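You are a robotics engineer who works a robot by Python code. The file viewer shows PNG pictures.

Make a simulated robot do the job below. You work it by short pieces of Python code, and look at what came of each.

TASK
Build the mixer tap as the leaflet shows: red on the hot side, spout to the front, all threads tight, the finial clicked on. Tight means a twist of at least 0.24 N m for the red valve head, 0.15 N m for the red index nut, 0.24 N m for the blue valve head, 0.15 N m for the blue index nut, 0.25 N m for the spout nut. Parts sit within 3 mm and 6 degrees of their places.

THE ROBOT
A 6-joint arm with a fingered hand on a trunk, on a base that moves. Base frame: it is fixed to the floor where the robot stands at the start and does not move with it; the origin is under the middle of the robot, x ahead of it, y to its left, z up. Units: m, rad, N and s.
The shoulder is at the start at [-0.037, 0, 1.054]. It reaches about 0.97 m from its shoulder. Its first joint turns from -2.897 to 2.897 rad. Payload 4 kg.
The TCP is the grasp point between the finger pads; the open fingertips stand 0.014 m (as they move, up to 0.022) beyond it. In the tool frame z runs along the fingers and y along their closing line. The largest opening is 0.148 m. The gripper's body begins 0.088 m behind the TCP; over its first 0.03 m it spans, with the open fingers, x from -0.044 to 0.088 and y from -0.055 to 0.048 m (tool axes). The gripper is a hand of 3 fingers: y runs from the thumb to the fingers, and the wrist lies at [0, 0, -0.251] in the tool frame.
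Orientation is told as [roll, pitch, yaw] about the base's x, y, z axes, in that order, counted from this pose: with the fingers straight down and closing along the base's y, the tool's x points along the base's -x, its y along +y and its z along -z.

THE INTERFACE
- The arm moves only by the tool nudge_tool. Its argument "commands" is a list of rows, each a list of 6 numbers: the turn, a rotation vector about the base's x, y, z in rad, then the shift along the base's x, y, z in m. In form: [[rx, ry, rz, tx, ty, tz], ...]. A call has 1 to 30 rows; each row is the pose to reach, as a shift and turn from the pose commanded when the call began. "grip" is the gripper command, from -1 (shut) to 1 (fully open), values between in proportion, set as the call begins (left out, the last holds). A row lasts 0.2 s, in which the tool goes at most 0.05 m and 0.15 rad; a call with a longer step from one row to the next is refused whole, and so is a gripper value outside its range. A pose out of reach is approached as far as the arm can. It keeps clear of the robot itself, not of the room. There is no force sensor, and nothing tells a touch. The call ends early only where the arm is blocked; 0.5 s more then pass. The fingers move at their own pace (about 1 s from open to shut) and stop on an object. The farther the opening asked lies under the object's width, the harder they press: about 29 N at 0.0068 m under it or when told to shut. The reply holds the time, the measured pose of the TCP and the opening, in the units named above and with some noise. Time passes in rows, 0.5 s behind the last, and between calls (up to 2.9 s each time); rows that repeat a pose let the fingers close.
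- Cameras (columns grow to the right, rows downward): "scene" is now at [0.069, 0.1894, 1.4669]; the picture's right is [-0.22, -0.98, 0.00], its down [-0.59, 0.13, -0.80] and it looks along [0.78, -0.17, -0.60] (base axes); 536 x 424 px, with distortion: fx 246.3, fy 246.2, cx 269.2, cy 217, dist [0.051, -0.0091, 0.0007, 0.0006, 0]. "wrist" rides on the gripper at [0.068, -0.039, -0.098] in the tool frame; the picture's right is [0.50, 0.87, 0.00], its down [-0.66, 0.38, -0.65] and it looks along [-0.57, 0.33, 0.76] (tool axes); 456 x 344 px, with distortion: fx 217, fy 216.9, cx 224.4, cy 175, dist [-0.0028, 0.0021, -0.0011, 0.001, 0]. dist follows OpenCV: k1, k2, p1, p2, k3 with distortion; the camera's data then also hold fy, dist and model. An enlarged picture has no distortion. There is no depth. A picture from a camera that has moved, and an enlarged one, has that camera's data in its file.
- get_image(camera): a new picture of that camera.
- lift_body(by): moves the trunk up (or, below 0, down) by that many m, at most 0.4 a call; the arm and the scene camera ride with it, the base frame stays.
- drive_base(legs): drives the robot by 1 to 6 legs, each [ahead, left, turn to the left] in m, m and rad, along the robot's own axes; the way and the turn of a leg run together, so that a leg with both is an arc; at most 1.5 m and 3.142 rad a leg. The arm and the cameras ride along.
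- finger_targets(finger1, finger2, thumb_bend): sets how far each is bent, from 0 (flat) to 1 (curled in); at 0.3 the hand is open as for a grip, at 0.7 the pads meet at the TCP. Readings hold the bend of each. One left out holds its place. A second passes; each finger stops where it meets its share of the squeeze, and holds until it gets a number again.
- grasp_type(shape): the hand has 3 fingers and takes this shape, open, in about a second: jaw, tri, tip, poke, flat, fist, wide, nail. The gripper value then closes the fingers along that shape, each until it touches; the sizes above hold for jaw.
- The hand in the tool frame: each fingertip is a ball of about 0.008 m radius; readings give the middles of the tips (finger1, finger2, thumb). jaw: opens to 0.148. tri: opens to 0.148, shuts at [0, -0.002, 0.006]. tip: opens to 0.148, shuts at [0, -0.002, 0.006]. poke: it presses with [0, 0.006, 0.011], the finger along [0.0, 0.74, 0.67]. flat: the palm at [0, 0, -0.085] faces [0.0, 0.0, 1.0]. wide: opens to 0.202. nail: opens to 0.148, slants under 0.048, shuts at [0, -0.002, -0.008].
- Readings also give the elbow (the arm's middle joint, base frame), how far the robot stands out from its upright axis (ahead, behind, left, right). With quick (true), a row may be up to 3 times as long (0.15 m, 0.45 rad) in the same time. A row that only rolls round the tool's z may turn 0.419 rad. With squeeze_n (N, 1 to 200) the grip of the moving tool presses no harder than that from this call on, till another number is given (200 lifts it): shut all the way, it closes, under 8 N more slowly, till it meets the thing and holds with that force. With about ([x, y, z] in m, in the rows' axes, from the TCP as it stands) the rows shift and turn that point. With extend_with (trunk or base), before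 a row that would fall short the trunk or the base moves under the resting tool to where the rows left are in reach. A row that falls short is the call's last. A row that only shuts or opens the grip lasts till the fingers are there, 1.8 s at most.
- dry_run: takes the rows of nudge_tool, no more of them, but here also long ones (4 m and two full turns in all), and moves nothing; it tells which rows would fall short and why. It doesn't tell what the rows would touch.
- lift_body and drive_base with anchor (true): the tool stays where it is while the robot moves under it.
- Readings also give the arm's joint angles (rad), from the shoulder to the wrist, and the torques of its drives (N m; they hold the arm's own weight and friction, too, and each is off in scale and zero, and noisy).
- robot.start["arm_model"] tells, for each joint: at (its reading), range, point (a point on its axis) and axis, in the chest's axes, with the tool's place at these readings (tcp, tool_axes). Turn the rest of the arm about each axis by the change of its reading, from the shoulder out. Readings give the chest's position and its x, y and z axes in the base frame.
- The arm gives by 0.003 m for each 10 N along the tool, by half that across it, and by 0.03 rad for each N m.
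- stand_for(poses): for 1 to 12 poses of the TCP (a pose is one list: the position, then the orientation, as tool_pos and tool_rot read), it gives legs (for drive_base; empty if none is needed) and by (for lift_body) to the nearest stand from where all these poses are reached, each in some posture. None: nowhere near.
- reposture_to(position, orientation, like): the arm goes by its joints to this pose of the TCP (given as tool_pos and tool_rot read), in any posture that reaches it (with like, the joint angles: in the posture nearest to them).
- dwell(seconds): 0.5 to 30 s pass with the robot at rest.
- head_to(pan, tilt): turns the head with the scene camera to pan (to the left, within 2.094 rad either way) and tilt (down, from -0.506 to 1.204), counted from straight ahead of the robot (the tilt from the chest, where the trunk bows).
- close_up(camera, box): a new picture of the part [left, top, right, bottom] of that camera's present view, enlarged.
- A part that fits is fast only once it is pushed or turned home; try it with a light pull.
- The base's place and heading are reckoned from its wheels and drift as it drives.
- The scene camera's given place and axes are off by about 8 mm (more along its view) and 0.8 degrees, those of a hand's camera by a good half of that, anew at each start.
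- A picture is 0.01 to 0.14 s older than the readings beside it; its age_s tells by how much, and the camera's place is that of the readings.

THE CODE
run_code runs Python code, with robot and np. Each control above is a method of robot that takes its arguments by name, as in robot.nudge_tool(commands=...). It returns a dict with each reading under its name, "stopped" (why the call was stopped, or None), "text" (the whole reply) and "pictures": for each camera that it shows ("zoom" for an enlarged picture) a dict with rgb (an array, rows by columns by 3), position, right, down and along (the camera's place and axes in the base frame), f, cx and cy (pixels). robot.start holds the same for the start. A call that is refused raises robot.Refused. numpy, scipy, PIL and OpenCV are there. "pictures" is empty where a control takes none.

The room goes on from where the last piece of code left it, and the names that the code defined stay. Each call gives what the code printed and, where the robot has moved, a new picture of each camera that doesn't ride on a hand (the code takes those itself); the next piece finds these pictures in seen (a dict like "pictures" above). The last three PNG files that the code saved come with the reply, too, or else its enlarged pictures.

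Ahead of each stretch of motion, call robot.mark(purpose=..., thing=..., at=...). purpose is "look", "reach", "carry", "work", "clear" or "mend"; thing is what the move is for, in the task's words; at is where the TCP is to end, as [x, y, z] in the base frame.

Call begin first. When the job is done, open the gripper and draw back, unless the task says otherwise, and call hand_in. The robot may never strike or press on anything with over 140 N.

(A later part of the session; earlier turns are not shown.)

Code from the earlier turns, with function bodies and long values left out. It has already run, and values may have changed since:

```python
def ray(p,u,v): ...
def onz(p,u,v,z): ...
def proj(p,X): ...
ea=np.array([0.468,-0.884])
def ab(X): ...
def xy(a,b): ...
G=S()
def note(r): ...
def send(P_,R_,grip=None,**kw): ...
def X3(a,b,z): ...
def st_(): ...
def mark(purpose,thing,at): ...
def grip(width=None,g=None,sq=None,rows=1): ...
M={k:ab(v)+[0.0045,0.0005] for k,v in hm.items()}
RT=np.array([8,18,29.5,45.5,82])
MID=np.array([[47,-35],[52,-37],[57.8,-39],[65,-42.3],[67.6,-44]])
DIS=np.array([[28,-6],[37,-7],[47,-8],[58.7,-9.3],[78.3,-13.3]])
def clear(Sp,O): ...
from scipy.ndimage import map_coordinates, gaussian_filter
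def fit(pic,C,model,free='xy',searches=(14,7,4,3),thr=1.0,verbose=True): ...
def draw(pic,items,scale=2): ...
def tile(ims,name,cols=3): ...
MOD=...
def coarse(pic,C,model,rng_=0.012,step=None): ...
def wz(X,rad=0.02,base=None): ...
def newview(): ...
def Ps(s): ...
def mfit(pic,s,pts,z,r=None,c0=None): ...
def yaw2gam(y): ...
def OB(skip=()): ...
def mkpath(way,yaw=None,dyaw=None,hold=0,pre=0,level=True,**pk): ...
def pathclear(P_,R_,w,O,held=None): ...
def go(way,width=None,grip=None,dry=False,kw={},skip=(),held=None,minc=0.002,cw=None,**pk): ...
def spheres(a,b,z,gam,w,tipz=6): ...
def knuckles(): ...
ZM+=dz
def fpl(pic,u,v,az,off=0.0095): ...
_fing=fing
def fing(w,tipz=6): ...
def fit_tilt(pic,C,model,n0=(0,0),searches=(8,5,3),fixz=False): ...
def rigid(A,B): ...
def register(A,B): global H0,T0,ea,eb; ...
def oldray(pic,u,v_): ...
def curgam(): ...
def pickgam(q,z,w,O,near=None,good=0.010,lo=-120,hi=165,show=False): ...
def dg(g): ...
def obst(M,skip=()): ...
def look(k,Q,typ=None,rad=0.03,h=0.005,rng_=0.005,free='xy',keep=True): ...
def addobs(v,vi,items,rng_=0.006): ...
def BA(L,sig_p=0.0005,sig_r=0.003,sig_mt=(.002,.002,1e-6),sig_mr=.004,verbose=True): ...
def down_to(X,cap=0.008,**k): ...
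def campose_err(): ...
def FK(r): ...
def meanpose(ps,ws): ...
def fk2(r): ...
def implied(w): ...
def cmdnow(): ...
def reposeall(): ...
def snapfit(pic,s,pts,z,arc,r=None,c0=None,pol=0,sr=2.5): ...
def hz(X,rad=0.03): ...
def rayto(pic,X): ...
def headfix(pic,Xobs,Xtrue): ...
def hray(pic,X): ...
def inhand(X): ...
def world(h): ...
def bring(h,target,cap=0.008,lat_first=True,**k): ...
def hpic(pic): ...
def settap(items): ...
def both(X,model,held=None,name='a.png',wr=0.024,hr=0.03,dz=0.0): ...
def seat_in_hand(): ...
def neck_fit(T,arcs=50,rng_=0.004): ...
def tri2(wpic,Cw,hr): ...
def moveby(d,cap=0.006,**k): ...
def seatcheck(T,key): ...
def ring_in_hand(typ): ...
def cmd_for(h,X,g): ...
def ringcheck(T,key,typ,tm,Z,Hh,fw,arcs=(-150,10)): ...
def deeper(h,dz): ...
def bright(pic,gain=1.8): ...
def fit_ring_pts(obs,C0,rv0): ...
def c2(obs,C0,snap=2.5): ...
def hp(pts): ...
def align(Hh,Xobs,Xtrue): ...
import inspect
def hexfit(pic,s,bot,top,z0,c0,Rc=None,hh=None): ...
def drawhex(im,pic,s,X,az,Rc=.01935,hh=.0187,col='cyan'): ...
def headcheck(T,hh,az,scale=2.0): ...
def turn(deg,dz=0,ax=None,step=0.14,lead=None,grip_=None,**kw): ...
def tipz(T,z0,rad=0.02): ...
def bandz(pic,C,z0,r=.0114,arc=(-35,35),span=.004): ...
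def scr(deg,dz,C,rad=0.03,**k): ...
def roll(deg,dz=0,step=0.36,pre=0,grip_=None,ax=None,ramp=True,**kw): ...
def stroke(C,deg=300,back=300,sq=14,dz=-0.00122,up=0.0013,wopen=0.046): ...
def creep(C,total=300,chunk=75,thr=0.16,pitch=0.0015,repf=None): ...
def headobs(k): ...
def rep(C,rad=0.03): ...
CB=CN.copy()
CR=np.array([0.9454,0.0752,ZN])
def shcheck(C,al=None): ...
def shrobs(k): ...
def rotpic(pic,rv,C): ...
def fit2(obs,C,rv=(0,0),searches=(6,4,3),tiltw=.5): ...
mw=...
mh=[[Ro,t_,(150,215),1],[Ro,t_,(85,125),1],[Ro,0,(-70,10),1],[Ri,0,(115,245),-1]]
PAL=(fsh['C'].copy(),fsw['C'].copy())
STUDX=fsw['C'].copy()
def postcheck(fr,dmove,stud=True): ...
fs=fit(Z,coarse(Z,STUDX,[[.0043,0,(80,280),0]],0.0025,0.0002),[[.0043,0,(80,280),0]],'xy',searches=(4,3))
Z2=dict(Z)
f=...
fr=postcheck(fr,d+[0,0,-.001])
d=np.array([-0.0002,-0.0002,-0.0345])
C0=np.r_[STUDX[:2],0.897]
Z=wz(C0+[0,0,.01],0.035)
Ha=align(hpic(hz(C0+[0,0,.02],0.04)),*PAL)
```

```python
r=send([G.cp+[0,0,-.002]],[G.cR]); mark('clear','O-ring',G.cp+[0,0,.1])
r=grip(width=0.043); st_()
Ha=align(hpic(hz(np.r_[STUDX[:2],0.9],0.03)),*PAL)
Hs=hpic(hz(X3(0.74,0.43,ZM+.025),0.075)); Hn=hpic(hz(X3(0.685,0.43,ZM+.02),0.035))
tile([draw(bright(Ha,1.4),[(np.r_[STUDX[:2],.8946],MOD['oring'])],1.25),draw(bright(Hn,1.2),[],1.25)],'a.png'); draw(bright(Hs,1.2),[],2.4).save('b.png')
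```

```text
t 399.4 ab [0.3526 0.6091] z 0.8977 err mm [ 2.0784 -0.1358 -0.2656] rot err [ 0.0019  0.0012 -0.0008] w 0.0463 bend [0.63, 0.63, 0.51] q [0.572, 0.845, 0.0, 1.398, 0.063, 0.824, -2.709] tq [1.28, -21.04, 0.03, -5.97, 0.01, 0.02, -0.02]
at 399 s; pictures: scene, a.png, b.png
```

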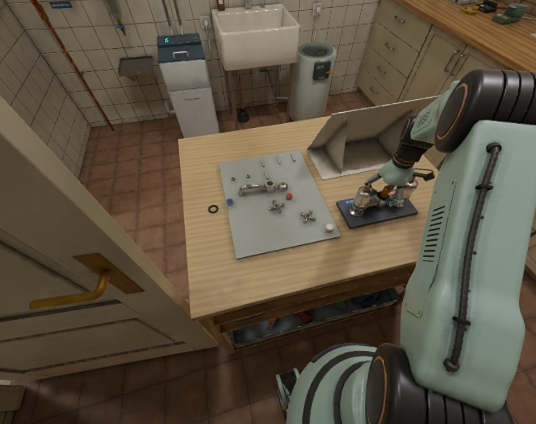

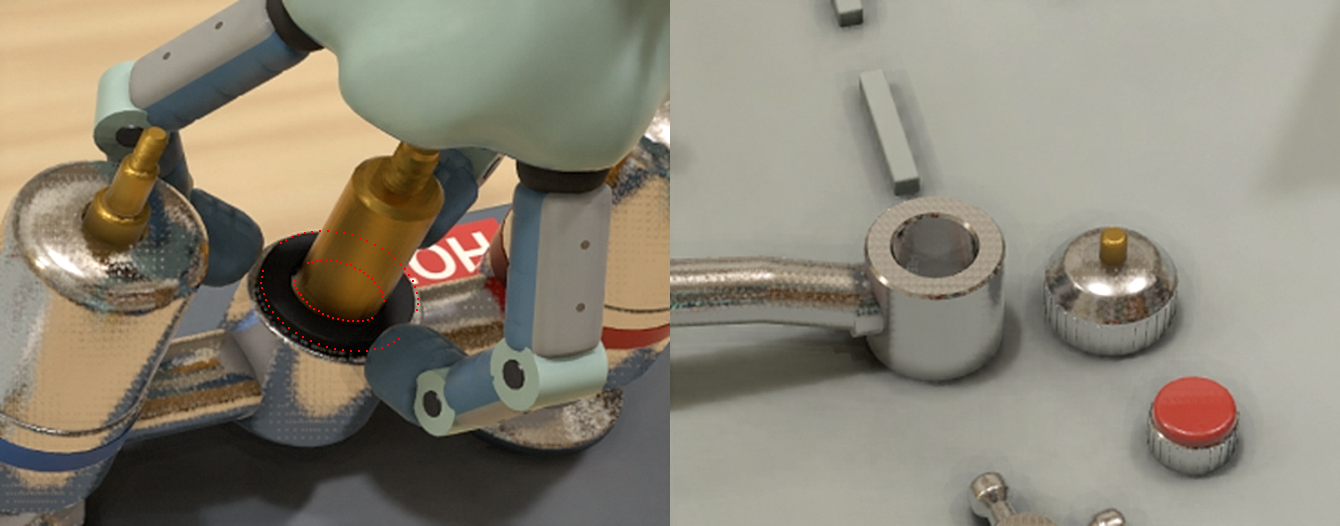

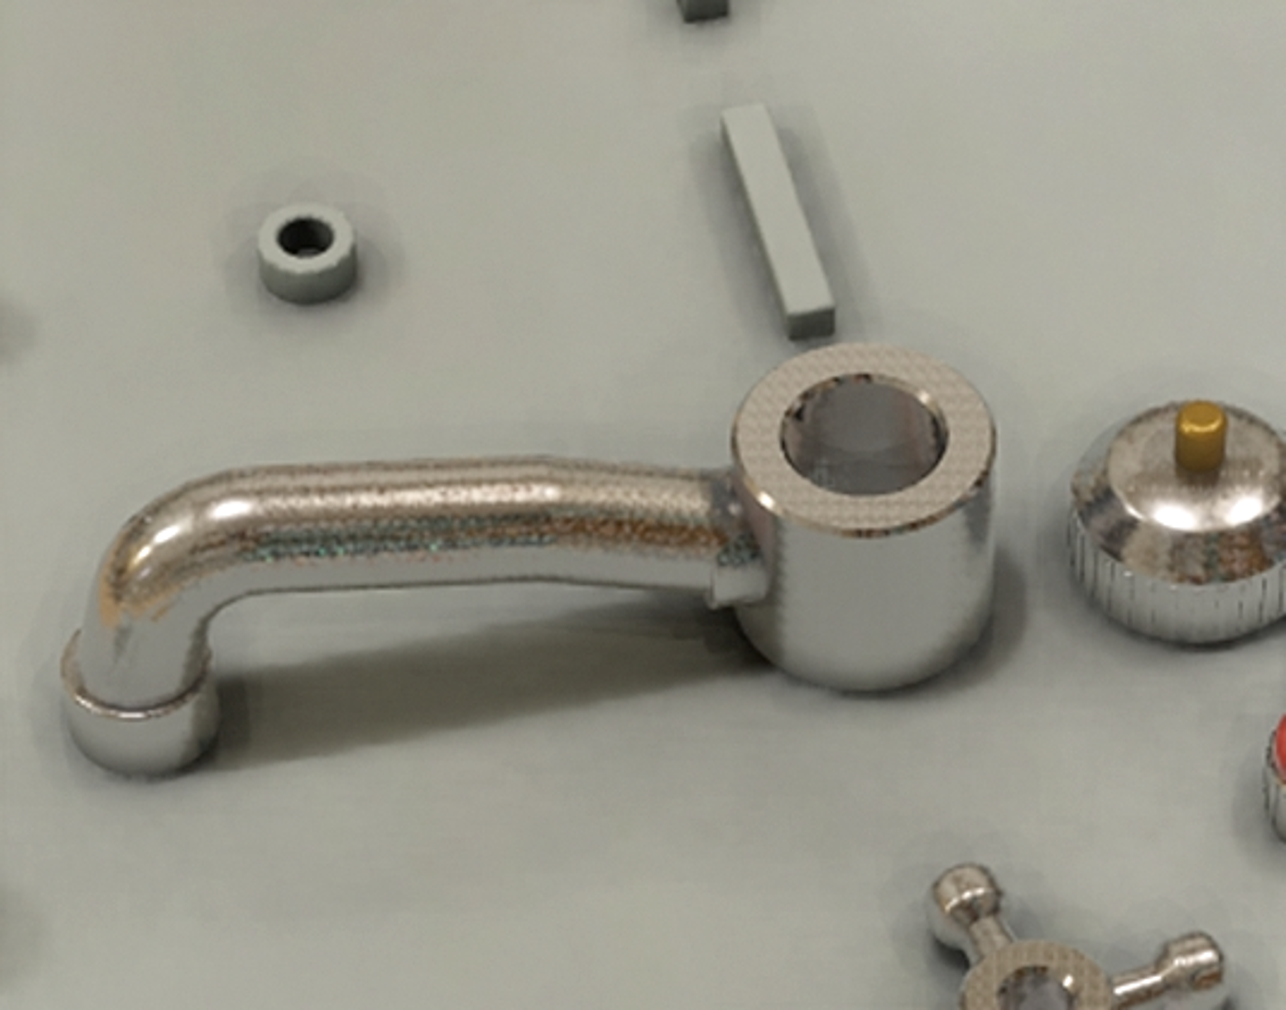

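```python
s=2.4
Cb,rb,e=mfit(Hs,s,[(745,640),(775,668),(820,687),(865,692),(915,684),(955,662),(985,628)],ZM); print('hub bottom',ab(Cb),rb,e)
def vert(pic,s,p,Cxy):
    o,d=ray(pic,*Ps(s)(*p)); t=((np.array(Cxy[:2])-o[:2])@d[:2])/(d[:2]@d[:2]); X=o+t*d; return X[2]-ZM,np.linalg.norm(X[:2]-Cxy[:2])
for hgt in (.034,.036,.038):
    Ct,rt,e=mfit(Hs,s,[(731,437),(770,370),(864,342),(960,370),(997,437),(960,508),(864,537),(770,508)],ZM+hgt); print(hgt,'top',ab(Ct),rt)
Ci,ri_,e=mfit(Hs,s,[(781,437),(805,392),(864,374),(925,392),(949,437),(925,478),(864,496),(805,478)],ZM+.036); print('bore',ab(Ci),ri_)
Ctip,rtip,e=mfit(Hs,s,[(72,735),(100,765),(145,777),(190,765),(217,732)],ZM); print('tip',ab(Ctip),rtip)
u_=(Ctip-Cb); u_[2]=0; Lsp=np.linalg.norm(u_); u_/=Lsp; n_=np.array([-u_[1],u_[0],0]); print('L',Lsp,'az',np.degrees(np.arctan2(*(ab(Ctip)-ab(Cb))[::-1])))
for p in [(720,533),(640,525),(545,517),(400,522),(260,530),(190,550),(150,610),(142,660)]:
    o,d=ray(Hs,*Ps(s)(*p)); t=((Cb-o)@n_)/(d@n_); X=o+t*d; print('tube',round((X-Cb)@u_*1e3,1),round((X[2]-ZM)*1e3,1))
print('tube r', 60/s*np.linalg.norm(Cb-Hs['position'])/Hs['f'])
s=1.25
Cn_,rn_,e=mfit(Hn,s,[(1050-670,318),(1070-670,344),(1112-670,357),(1155-670,343),(1175-670,316)],ZM); print('nut',ab(Cn_),rn_,'dist',np.linalg.norm(Cn_-Cb), 'az',np.degrees(np.arctan2(*(ab(Cn_)-ab(Cb))[::-1])))
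print('pin top',vert(Hn,s,(1113-670,235),Cn_),'pin base',vert(Hn,s,(1113-670,257),Cn_))
NUTM=[[rn_,0,(-90,90),0],[rn_,.014,(-180,180),0],[.0135,.023,(-180,180),0],[.0036,.025,(-90,90),0],[.0036,.034,(-180,180),0]]
draw(bright(Hn,1.2),[(Cn_,NUTM),(Cb,[[rb,0,(-90,90),0],[rb,.035,(-180,180),0],[.0122,.036,(-180,180),0]])],2.4).save('a.png')
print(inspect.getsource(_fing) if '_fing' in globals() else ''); print(RT,MID,DIS)
```

```text
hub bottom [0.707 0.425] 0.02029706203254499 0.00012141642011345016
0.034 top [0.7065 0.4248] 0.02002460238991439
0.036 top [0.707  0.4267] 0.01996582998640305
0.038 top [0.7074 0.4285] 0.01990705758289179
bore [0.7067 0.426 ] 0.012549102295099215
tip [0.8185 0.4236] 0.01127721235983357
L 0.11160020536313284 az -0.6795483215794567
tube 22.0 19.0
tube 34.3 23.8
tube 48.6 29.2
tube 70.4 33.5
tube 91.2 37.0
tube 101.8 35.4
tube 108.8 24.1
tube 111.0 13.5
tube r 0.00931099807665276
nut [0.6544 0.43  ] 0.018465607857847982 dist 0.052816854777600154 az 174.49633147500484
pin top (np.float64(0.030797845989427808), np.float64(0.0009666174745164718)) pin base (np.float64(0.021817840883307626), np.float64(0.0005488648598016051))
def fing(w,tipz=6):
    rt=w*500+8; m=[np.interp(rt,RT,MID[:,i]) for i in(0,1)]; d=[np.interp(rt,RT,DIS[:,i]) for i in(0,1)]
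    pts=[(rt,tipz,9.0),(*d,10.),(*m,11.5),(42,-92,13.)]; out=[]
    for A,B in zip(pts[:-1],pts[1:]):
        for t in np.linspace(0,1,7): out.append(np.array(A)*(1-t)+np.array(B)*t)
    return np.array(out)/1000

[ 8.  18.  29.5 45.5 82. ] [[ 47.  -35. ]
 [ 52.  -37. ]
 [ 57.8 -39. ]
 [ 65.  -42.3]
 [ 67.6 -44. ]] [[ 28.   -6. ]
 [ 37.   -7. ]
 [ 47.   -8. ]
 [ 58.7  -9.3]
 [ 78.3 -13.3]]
at 399 s; pictures: a.png
```

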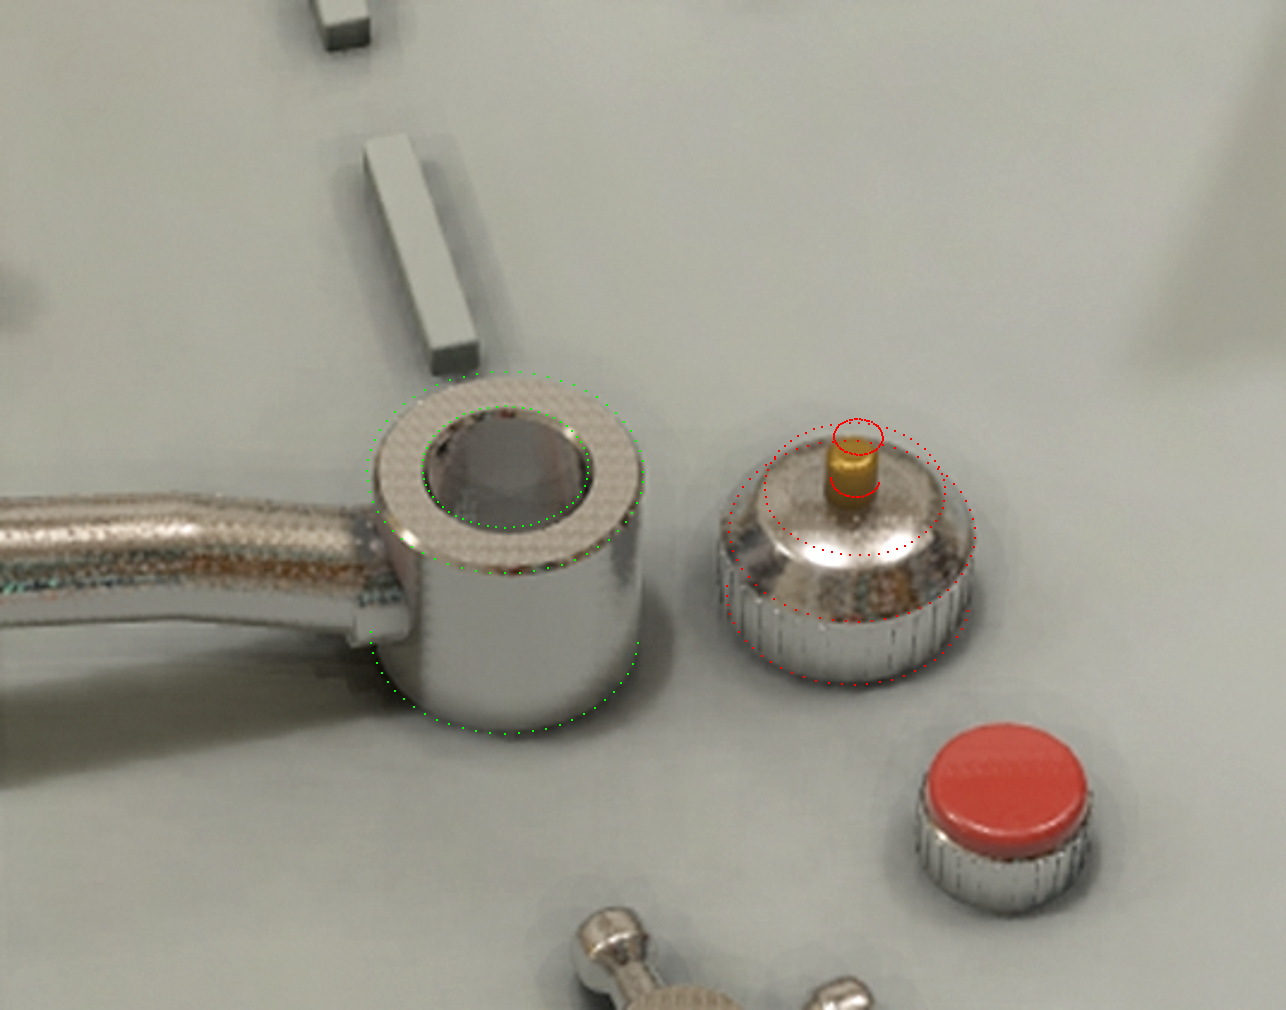

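```python
M['spouthub']=ab(Cb)+[0,.004]; M['spouttip']=ab(Ctip)+[0,.004]; M['spoutnut']=ab(Cn_)+[0,.004]
Q=X3(*M['spouthub'],ZM)
mark('reach','spout',Q+[0,0,.035])
r=go([(np.r_[G.cp[:2],1.0],0.022),(np.r_[G.cp[:2]*.4+Q[:2]*.6,1.0],0.045),(Q+[0,0,.125],0.045),(Q+[0,0,.085],0.02)],dyaw=dg(5),yaw_seg=[1,2,3],blend=0.015,minc=0.001,cw=0.046)
r=note(robot.grasp_type(shape='jaw')); G.shape='jaw'; st_()
Z=wz(Q+[0,0,.025]+xy(.01,0).tolist()+[0] if False else X3(*(M['spouthub']+[-.012,0]),ZM+.02),0.055); Zf=wz(X3(*(M['spouthub']+[.05,0]),ZM+.02),0.085)
HUBM=[[.020,0,(-90,90),0],[.0198,.035,(-180,180),0],[.0123,.035,(-180,180),0]]
NUTM=[[.019,0,(-90,90),0],[.019,.0135,(-180,180),0],[.0133,.0215,(-180,180),0],[.0036,.0305,(-180,180),0]]
tile([draw(bright(Z,1.2),[(Q,HUBM),(X3(*M['spoutnut'],ZM),NUTM)],1.8),draw(bright(Zf,1.2),[],1.5)],'a.png')
```

```text
rows 25 clear 4.3 mm ('tapred', 0) 
t 405.8 ab [0.7083 0.4316] z 0.9149 err mm [2.9843 0.0725 0.3287] rot err [0.0009 0.0021 0.0007] w 0.1419 bend [0.31, 0.31, 0.32] q [-0.047, 1.044, 0.0, 0.894, -0.009, 1.115, 0.483] tq [0.08, -23.76, 0.11, -6.84, 0.07, 0.06, -0.05]
at 406 s; pictures: scene, a.png
```

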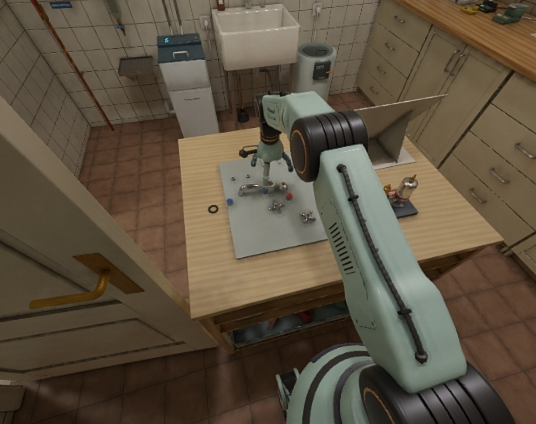

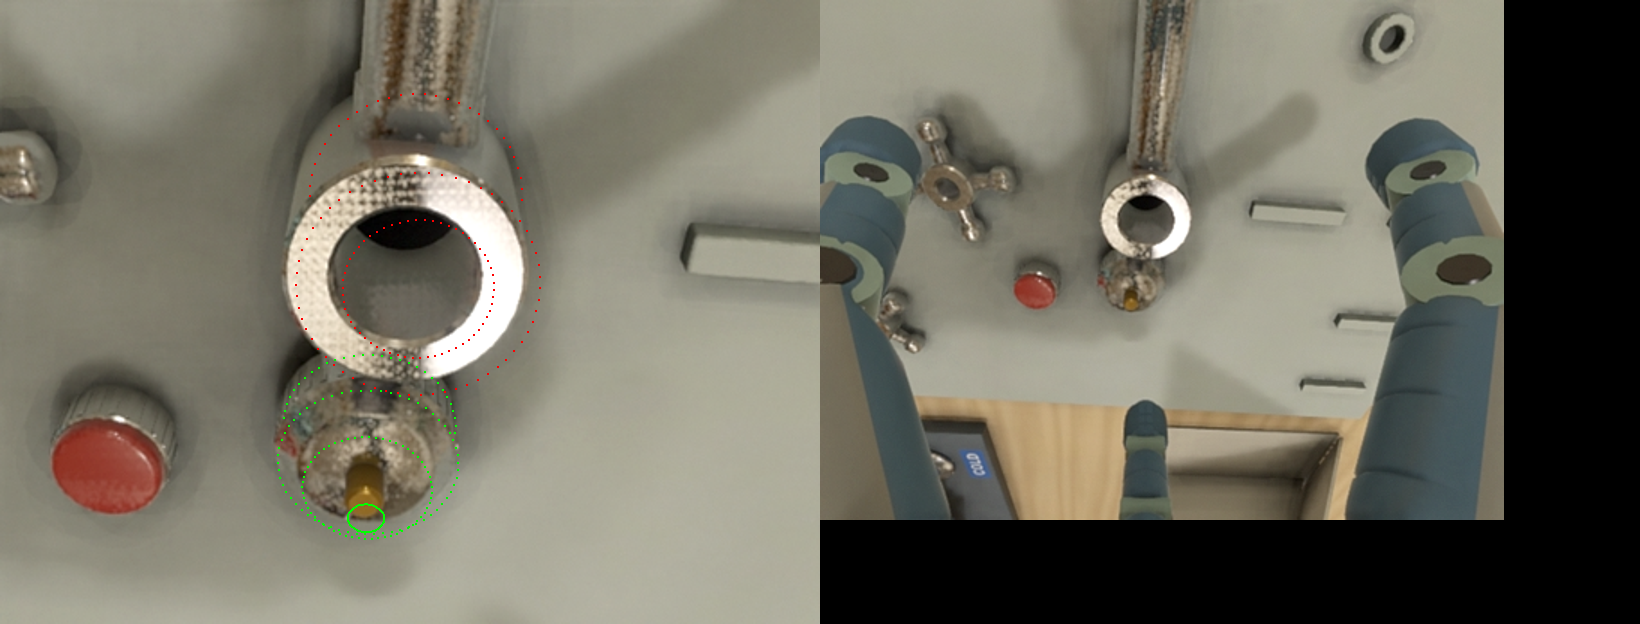

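```python
s=1.8
ft_=snapfit(Z,s,[(283,270),(315,190),(404,154),(492,190),(527,270),(490,345),(404,378),(320,347)],ZM+.0345,(-180,180))
fi_=snapfit(Z,s,[(329,273),(350,228),(405,206),(460,228),(483,273),(460,320),(405,340),(350,320)],ZM+.035,(-180,180))
pin=onz(Z,*Ps(s)(365,503),ZM+.0305); print('hub',ab(ft_['C']),ab(fi_['C']),'pin',ab(pin))
fn_=snapfit(Z,s,[(276,440),(285,480),(312,512),(400,527),(440,495),(455,450)],ZM+.0135,(100,260),r=.019)
fr_=snapfit(Z,s,[(53,465),(70,432),(107,419),(146,434),(162,468),(146,500),(107,513),(68,498)],ZM+.0155,(-180,180))
print('nut',ab(fn_['C']),'rednut',ab(fr_['C']))
Zc=wz(X3(*M['crossA'],ZM+.007),0.036); Zt=wz(X3(*(M['spouthub']+[.06,0]),ZM+.03),0.04)
Hs=hpic(hz(X3(0.70,0.43,ZM+.025),0.05))
tile([draw(bright(Zc,1.2),[],1.5),draw(bright(Hs,1.2),[],1.25)],'a.png')
e_=[onz(Zf,*Ps(1.5)(u-820,v),ZM+z) for u,v,z in [(1152,150,.021),(1165,10,.031)]]; print([ab(x) for x in e_], np.degrees(np.arctan2(*(ab(e_[1])-ab(fi_['C']))[::-1])))
```

```text
manual [ 1.0044 -0.3931  0.8641] 19.54 snap [ 1.0042 -0.393   0.8641] 19.65 [85] 0.54
manual [ 1.0042 -0.3931  0.8646] 12.0 snap [ 1.0039 -0.3925  0.8646] 12.48 [116] 0.21
hub [0.7094 0.4314] [0.7089 0.4313] pin [0.6583 0.4345]
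manual [ 0.9811 -0.3447  0.8431] 19.0 snap [ 0.9821 -0.3456  0.8431] 19.0 [30] 0.43
manual [ 1.0255 -0.314   0.8451] 11.89 snap [ 1.0255 -0.3141  0.8451] 12.31 [93] 0.63
nut [0.6573 0.435 ] rednut [0.6507 0.4882]
[array([0.7346, 0.4311]), array([0.781 , 0.4318])] 0.3718252754730676
at 406 s; pictures: a.png
```

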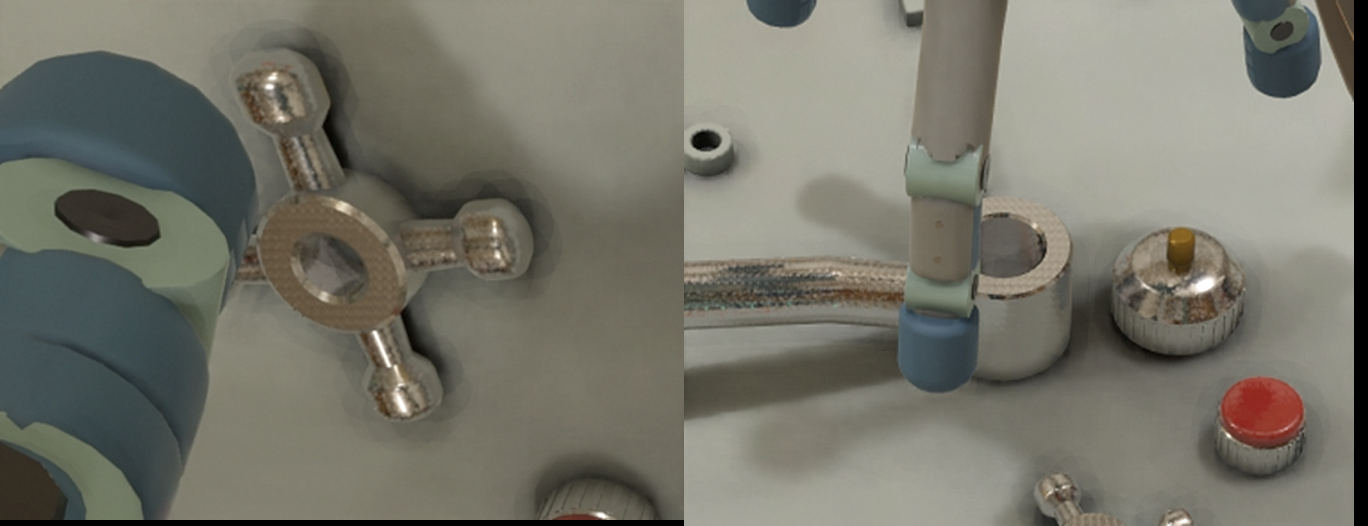

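```python
M['spouthub']=(ab(ft_['C'])+ab(fi_['C']))/2; M['spouttip']=M['spouthub']+[.1116,0]; M['spoutnut']=np.array([0.6575,0.4348]); M['rednut']=ab(fr_['C'])
Q=X3(*M['spouthub'],ZM)
off=G.cp-cmdnow()[0]; print(off*1e3)
tg=Q+[0,0,.035]+off*[.55,.55,0]
r=go([(tg+[0,0,.015],0.008)],dyaw=dg(6.5),skip=('spouthub','spoutnut'),vend=0.004,vstart=0.004,width=0.048); st_()
Z=wz(Q+[0,0,.03],0.04); Hs=hpic(hz(X3(0.69,0.43,ZM+.03),0.04))
fi_=fit(Z,Q+[0,0,.035],[[.0124,0,(-180,180),0]],'xy',searches=(10,6,4,3)); print('hub in hand',inhand(fi_['C'])*1e3,(fi_['C']-cmdnow()[0])*1e3); print(G.last['fingertips'])
tile([draw(bright(Z,1.2),[(fi_['C']-[0,0,.035],HUBM)],1.5),draw(bright(Hs,1.2),[],1.25)],'a.png')
```

```text
[-3.2372  0.6327 -0.9078]
rows 5 clear 36.8 mm ('crossA', 4) 
t 407.3 ab [0.7077 0.4303] z 0.8812 err mm [0.192  0.3955 1.6287] rot err [0.0028 0.0023 0.0025] w 0.0713 bend [0.54, 0.53, 0.48] q [-0.047, 1.098, 0.0, 0.887, -0.009, 1.07, 0.457] tq [0.09, -24.12, 0.21, -6.44, 0.09, -0.07, 0.04]
C [ 1.0032 -0.3919  0.8646] r [12.4] n [64] rms 0.38
hub in hand [-0.4633  0.5309 16.8028] [ -0.6022   0.4626 -16.8004]
[[0.0334, 0.0197, 0.006], [-0.0344, 0.0199, 0.0056], [0.0003, -0.048, 0.006]]
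at 408 s; pictures: scene, a.png
```

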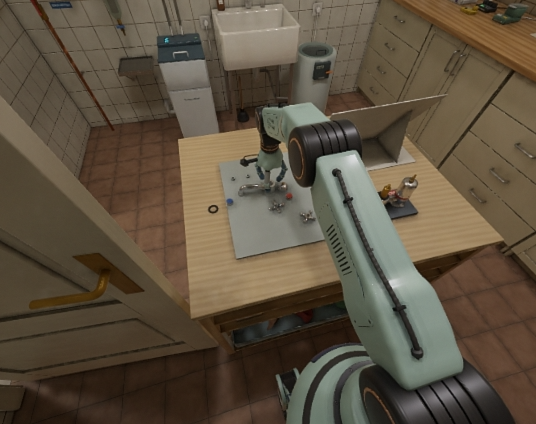

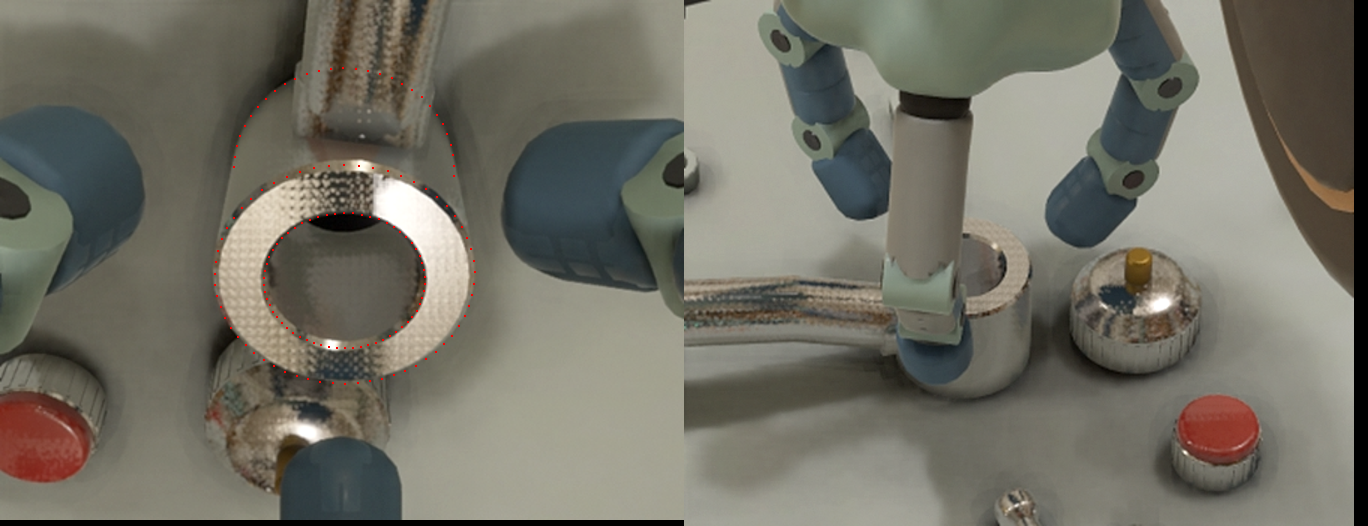

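```python
d=np.array([-0.0003,0.0003,-0.0153])
r=go([(G.cp+d,0.005)],skip=('spouthub','spoutnut'),vend=0.003,vstart=0.003,width=0.047,pre=2,kw=dict(squeeze_n=29)); st_()
Hs=hpic(hz(X3(0.69,0.43,ZM+.03),0.04))
r=grip(g=-1,sq=29); st_()
Z=wz(Q+[0,0,.03],0.04); Hs2=hpic(hz(X3(0.69,0.43,ZM+.03),0.04))
fi_=fit(Z,Q+[0,0,.035],[[.0124,0,(-180,180),0]],'xy',searches=(10,6,4,3)); print('hub in hand',inhand(fi_['C'])*1e3); print(G.last['fingertips'])
tile([draw(bright(Z,1.2),[(fi_['C']-[0,0,.035],HUBM)],1.5),draw(bright(Hs2,1.2),[],1.25)],'a.png')
```

```text
rows 6 clear 26.9 mm ('crossA', 5) 
t 409.3 ab [0.7076 0.431 ] z 0.8652 err mm [0.992  0.4955 0.9287] rot err [0.003  0.0003 0.0025] w 0.0467 bend [0.58, 0.57, 0.58] q [-0.045, 1.127, 0.0, 0.873, -0.009, 1.052, 0.457] tq [-0.04, -24.13, 0.19, -6.84, 0.07, 0.04, 0.08]
t 410.7 ab [0.7078 0.4311] z 0.8649 err mm [1.192  0.3955 0.6287] rot err [0.003  0.0003 0.0025] w 0.0346 bend [0.61, 0.61, 0.61] q [-0.047, 1.127, 0.0, 0.874, -0.009, 1.052, 0.456] tq [0.3, -24.95, 0.4, -7.31, 0.04, -0.09, 0.03]
C [ 1.0018 -0.3927  0.8646] r [12.4] n [62] rms 0.51
hub in hand [-0.2512  1.6986  0.0852]
[[0.0214, 0.0117, 0.0049], [-0.0211, 0.0132, 0.0045], [-0.0005, -0.022, 0.0054]]
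at 411 s; pictures: scene, a.png
```

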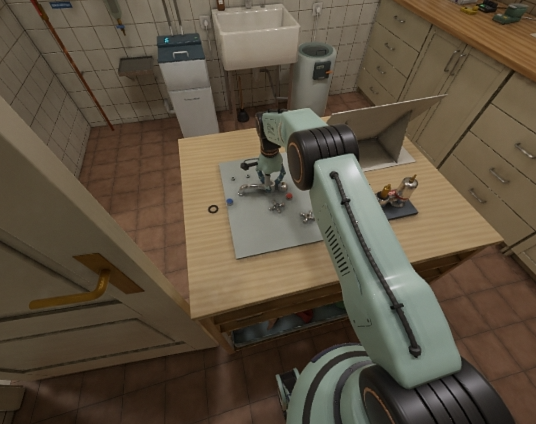

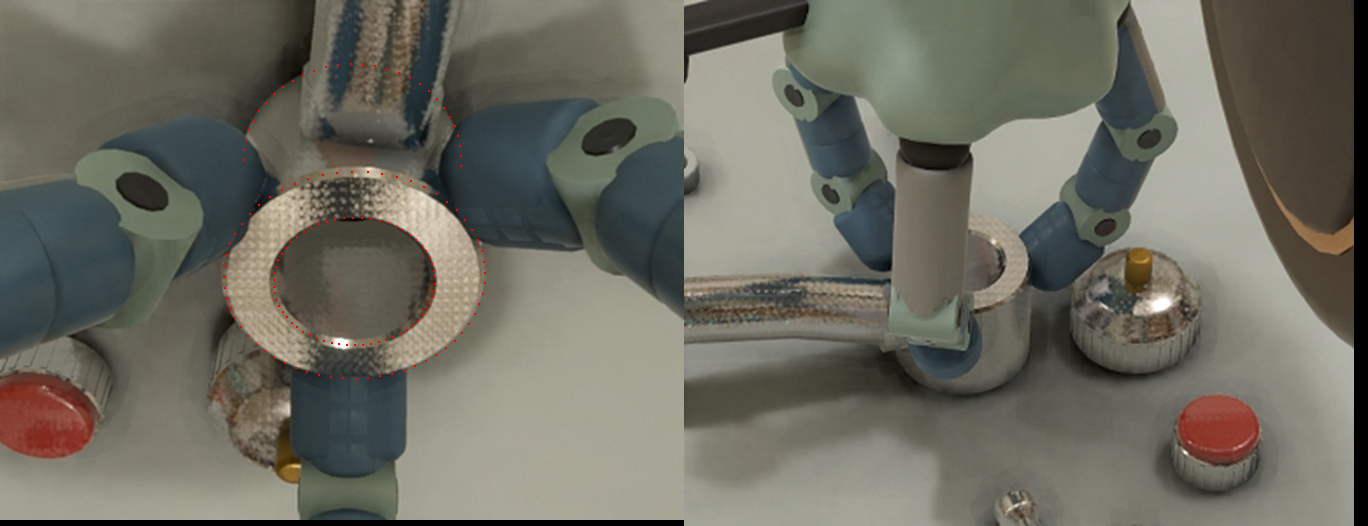

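```python
htop0=inhand(fi_['C'])
mark('carry','spout',np.r_[STUDX[:2],0.933])
r=send([G.cp+[0,0,z] for z in (.003,.009,.018,.03,.04)],[G.cR]*5); st_()
Xt=world(htop0); Z=wz(Xt,0.035); Hs2=hpic(hz(Xt+np.r_[xy(.05,0)-xy(0,0),0][:3]+[0,0,-.015],0.08))
TOPM=[[.0124,0,(-180,180),0],[.0195,0,(100,160),0],[.0195,0,(200,260),0]]
f=fit_tilt(Z,Xt,TOPM,searches=(5,4,3)); print(inhand(f['C'])*1e3)
tile([draw(bright(f['pic'],1.2),[(f['C']-[0,0,.035],HUBM)],1.5),draw(bright(Hs2,1.2),[(Xt-[0,0,.035],HUBM),(Xt-[0,0,.035]+np.r_[ea[:2]*.1116,0],[[.0113,0,(-90,90),0]])],1.6)],'a.png')
```

```text
t 412.1 ab [0.7082 0.4314] z 0.9052 err mm [1.692  0.1955 0.9287] rot err [0.0055 0.0056 0.0025] w 0.0342 bend [0.61, 0.62, 0.61] q [-0.049, 1.059, 0.0, 0.894, -0.012, 1.101, 0.461] tq [0.33, -25.21, 0.14, -7.46, 0.16, 0.11, 0.0]
C [ 1.0037 -0.3939  0.9076] normal [ 0.0176 -0.0297  0.9994] tilt deg 2.0 inl 124 159 rms 0.39
[ 1.1434  0.3684 -2.2386]
at 412 s; pictures: scene, a.png
```

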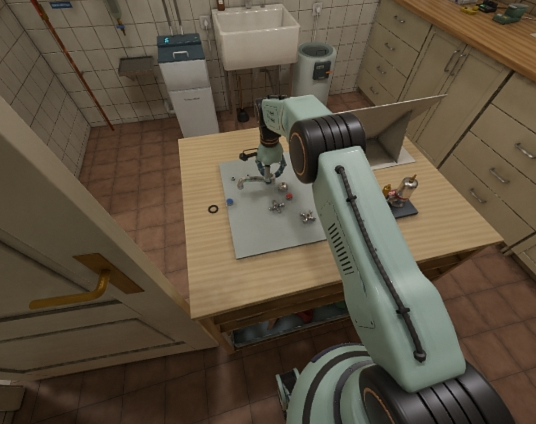

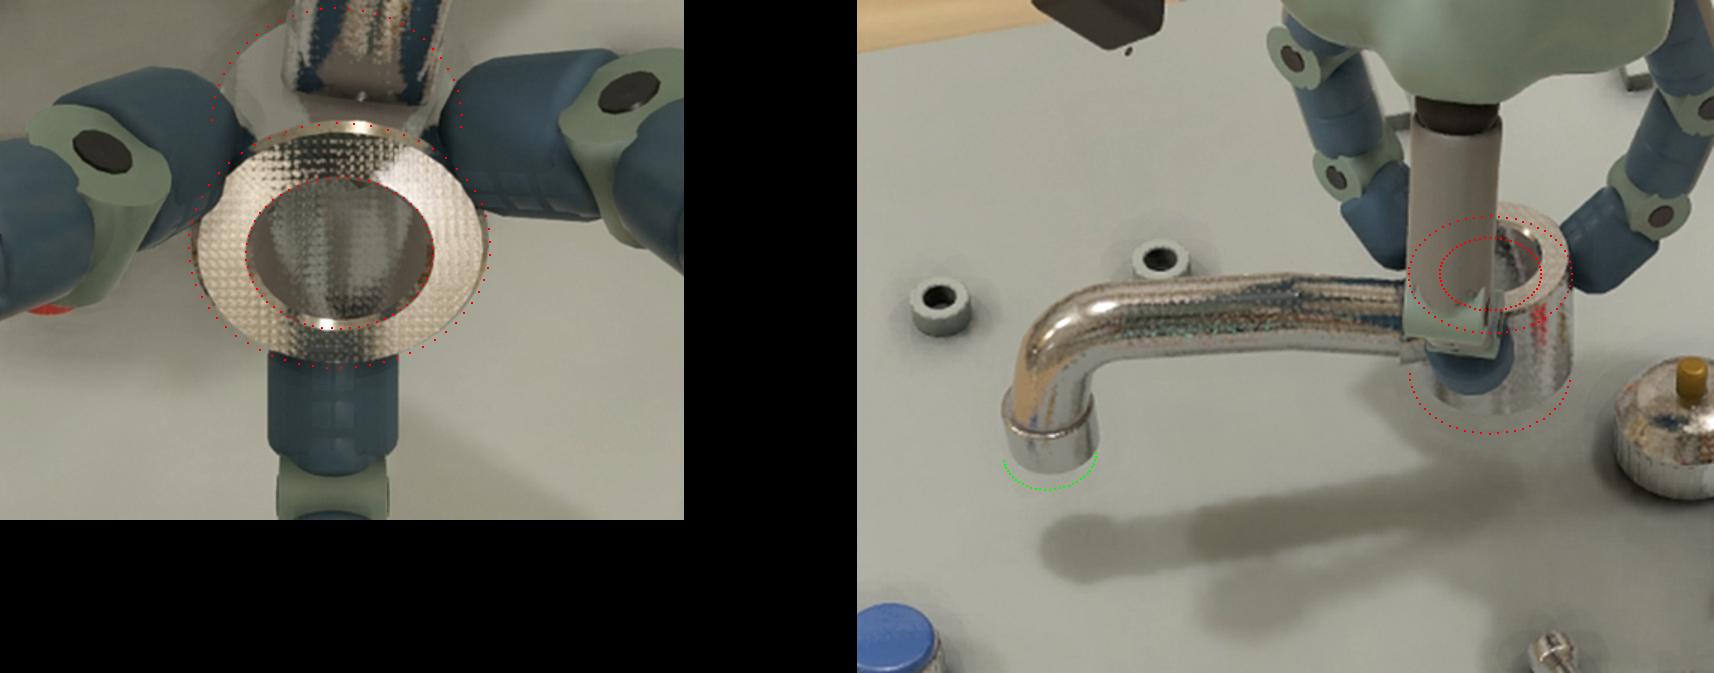

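```python
hb_=np.array([0.0003,0.001,0.0345])
M.pop('spouthub'); M.pop('spouttip')
gS=curgam()-90+0.3
tg=cmd_for(hb_,np.r_[STUDX[:2],0.9425],gS)
way=[(G.cp+[0,0,.03],0.018),(X3(0.60,0.54,1.027),0.035),(X3(0.46,0.60,1.027),0.035),(np.r_[tg[:2],1.027],0.03),(tg,0.010)]
P_,R_=mkpath(way,dyaw=dg(gS),yaw_seg=[1,2,3],blend=0.02)
hs_=[G.cR.T@np.r_[ea[:2]*r_,-z_] for r_,z_ in [(0,.035),(.1116,.035),(.06,.015),(.03,.022)]]
print(min((round(clear(np.array([[*ab(p+R@h),(p+R@h)[2]+.011,.012]]),[o for o in OB() if o[0]!='tappost'])[0]*1e3,1),i,j) for i,(p,R) in enumerate(zip(P_,R_)) for j,h in enumerate(hs_)))
r=go(way,dyaw=dg(gS),yaw_seg=[1,2,3],blend=0.02,cw=0.04,vend=0.004); st_()
Xb=world(hb_)
Z=wz(Xb+[0,0,.0],0.055); Ha=align(hpic(hz(Xb+[0,0,.005],0.032)),*PAL)
PM=[[.011,-.013,(-90,90),0],[.011,-.03,(-90,90),0],[.01876,-.0556,(-90,90),0],[.01876,-.0523,(-180,180),0]]
tile([draw(bright(Z,1.3),[(Xb,HUBM),(STUDX,PM)],1.6),draw(bright(Ha,1.3),[(Xb,HUBM),(STUDX,PM)],1.6)],'a.png')
```

```text
(np.float64(14.8), 12, 0)
rows 20 clear 20.2 mm ('tappost', 19) 
t 416.4 ab [0.3529 0.6089] z 0.9756 err mm [ 1.342  -0.2282 -1.4   ] rot err [ 0.0016 -0.0059  0.0021] w 0.0342 bend [0.61, 0.62, 0.61] q [0.578, 0.728, 0.0, 1.375, 0.058, 0.972, 1.363] tq [1.61, -22.5, 0.01, -7.2, 0.1, -0.19, 0.01]
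at 416 s; pictures: scene, a.png
```

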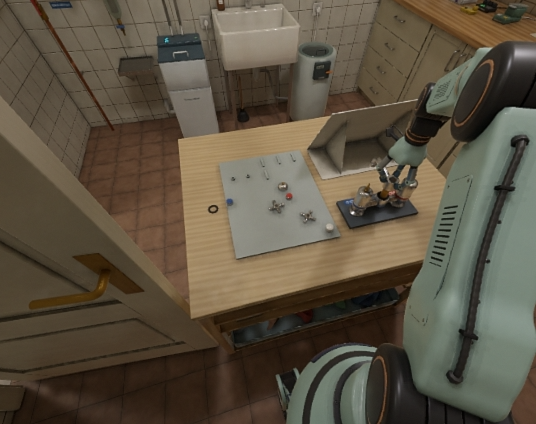

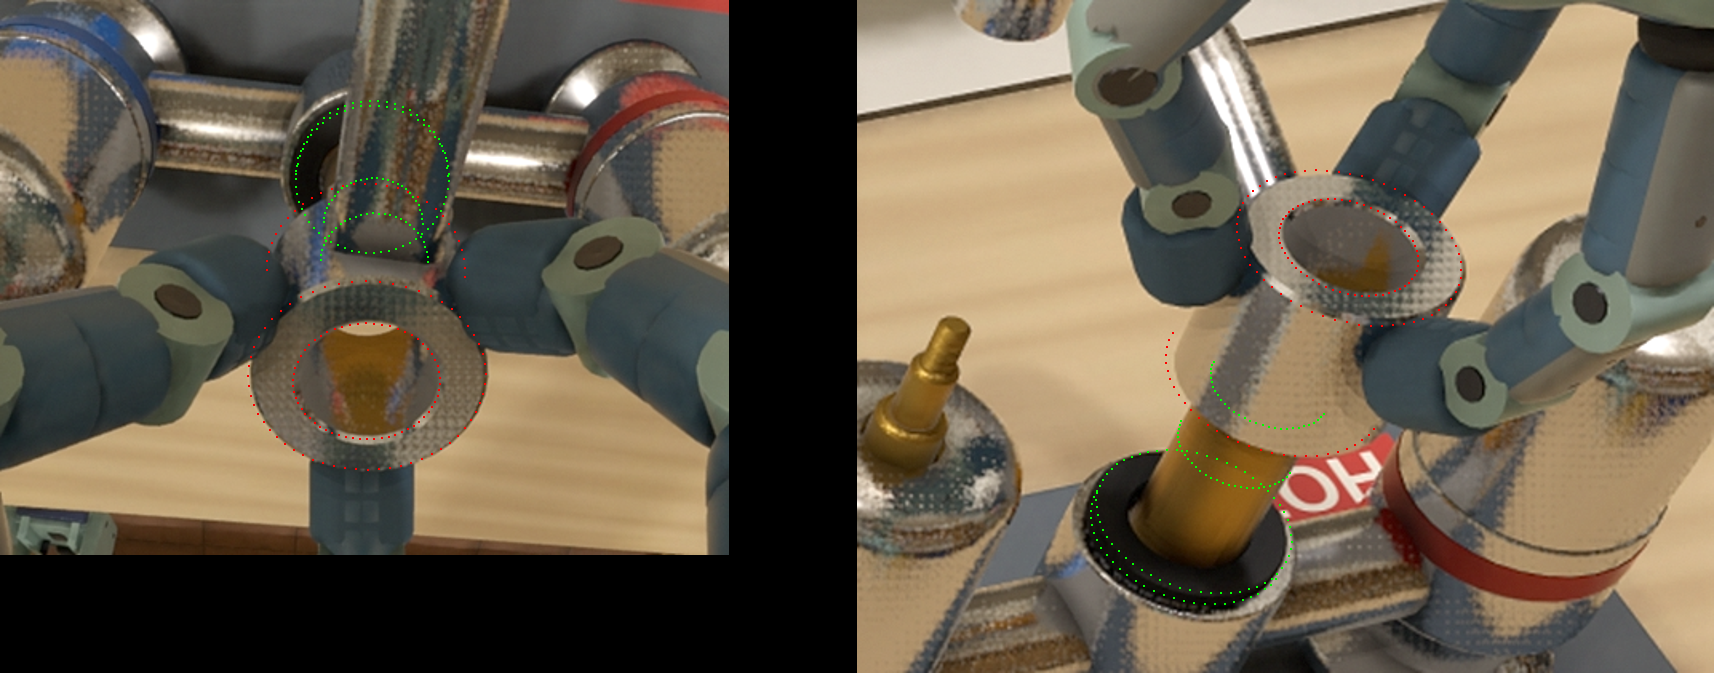

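```python
def silh(pic,C,r,z0,z1,sides=(-1,1),sr=5,n=14):
    """lateral offset (m, along the picture's right, level) of a vertical cylinder from its silhouettes"""
    g=np.asarray(pic['rgb']).astype(float); g=np.stack([gaussian_filter(g[...,k],1) for k in range(3)],-1)
    v=C[:2]-pic['position'][:2]; v/=np.linalg.norm(v); lat=np.array([v[1],-v[0],0]); out=[]
    pxm=np.linalg.norm(np.r_[C[:2],z0]-pic['position'])/pic['f']
    for sd in sides:
        ts=np.arange(-sr*pxm,sr*pxm,pxm/5); acc=[]
        for z in np.linspace(z0,z1,n):
            uv=proj(pic,np.array([np.r_[C[:2],z]+lat*(sd*r+t) for t in ts]))
            acc.append(np.stack([map_coordinates(g[...,k],[uv[:,1],uv[:,0]],order=1) for k in range(3)],1))
        gr=np.linalg.norm(np.gradient(np.array(acc),axis=1),axis=2).mean(0); i=gr.argmax(); w=gr[max(0,i-4):i+5]**3; out.append((ts[max(0,i-4):i+5]*w).sum()/w.sum())
    return np.array(out),lat
o_,lat=silh(Ha,STUDX,.011,.903,.92); print('post',o_*1e3,lat)
Ha2=align(Ha,STUDX+lat*o_.mean(),STUDX)
Zt=wz(Xb+[0,0,.035],0.03)
mw_=[[.0124,0,(-180,180),0],[.0196,-.0005,(100,150),0],[.0196,-.0005,(210,260),0]]
mh_=[[.0124,0,(-180,180),0],[.0196,-.0005,(130,260),0],[.0197,-.035,(-80,30),0]]
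f=fit2([(Zt,mw_),(Ha2,mh_)],Xb+[0,0,.035],(0,0),searches=(6,4,3))
bot=f['C']-f['n']*.035; print('top-post',(f['C']-STUDX)*1e3,'bottom-post',(bot-STUDX)*1e3)
Zo=wz(np.r_[STUDX[:2],.9],0.05)
HM2=[[.0124,0,(-180,180),0],[.0196,-.0005,(-180,180),0],[.0197,-.035,(-90,90),0]]
tile([draw(bright(f['pics'][0],1.3),[(f['C'],HM2)],1.5),draw(bright(f['pics'][1],1.3),[(f['C'],HM2)],1.6)],'a.png')
draw(bright(Zo,1.4),[(np.r_[STUDX[:2],.8946],[[.02,0,(-110,110),0],[.01876,.0033,(-110,110),0]]),(CR,[[.025,-.0096,(-120,120),0]]),(CB,[[.025,-.0096,(-120,120),0]])],2.4).save('b.png')
```

```text
post [-0.0048 -0.1002] [0.3452 0.9385 0.    ]
C [0.9868 0.0058 0.9768] normal [-0.0363 -0.0168  0.9992] tilt 2.3 inl 255 348 rms 0.56
top-post [ 1.7498 -0.2745 26.6255] bottom-post [ 3.0193  0.3126 -8.3466]
at 416 s; pictures: a.png, b.png
```

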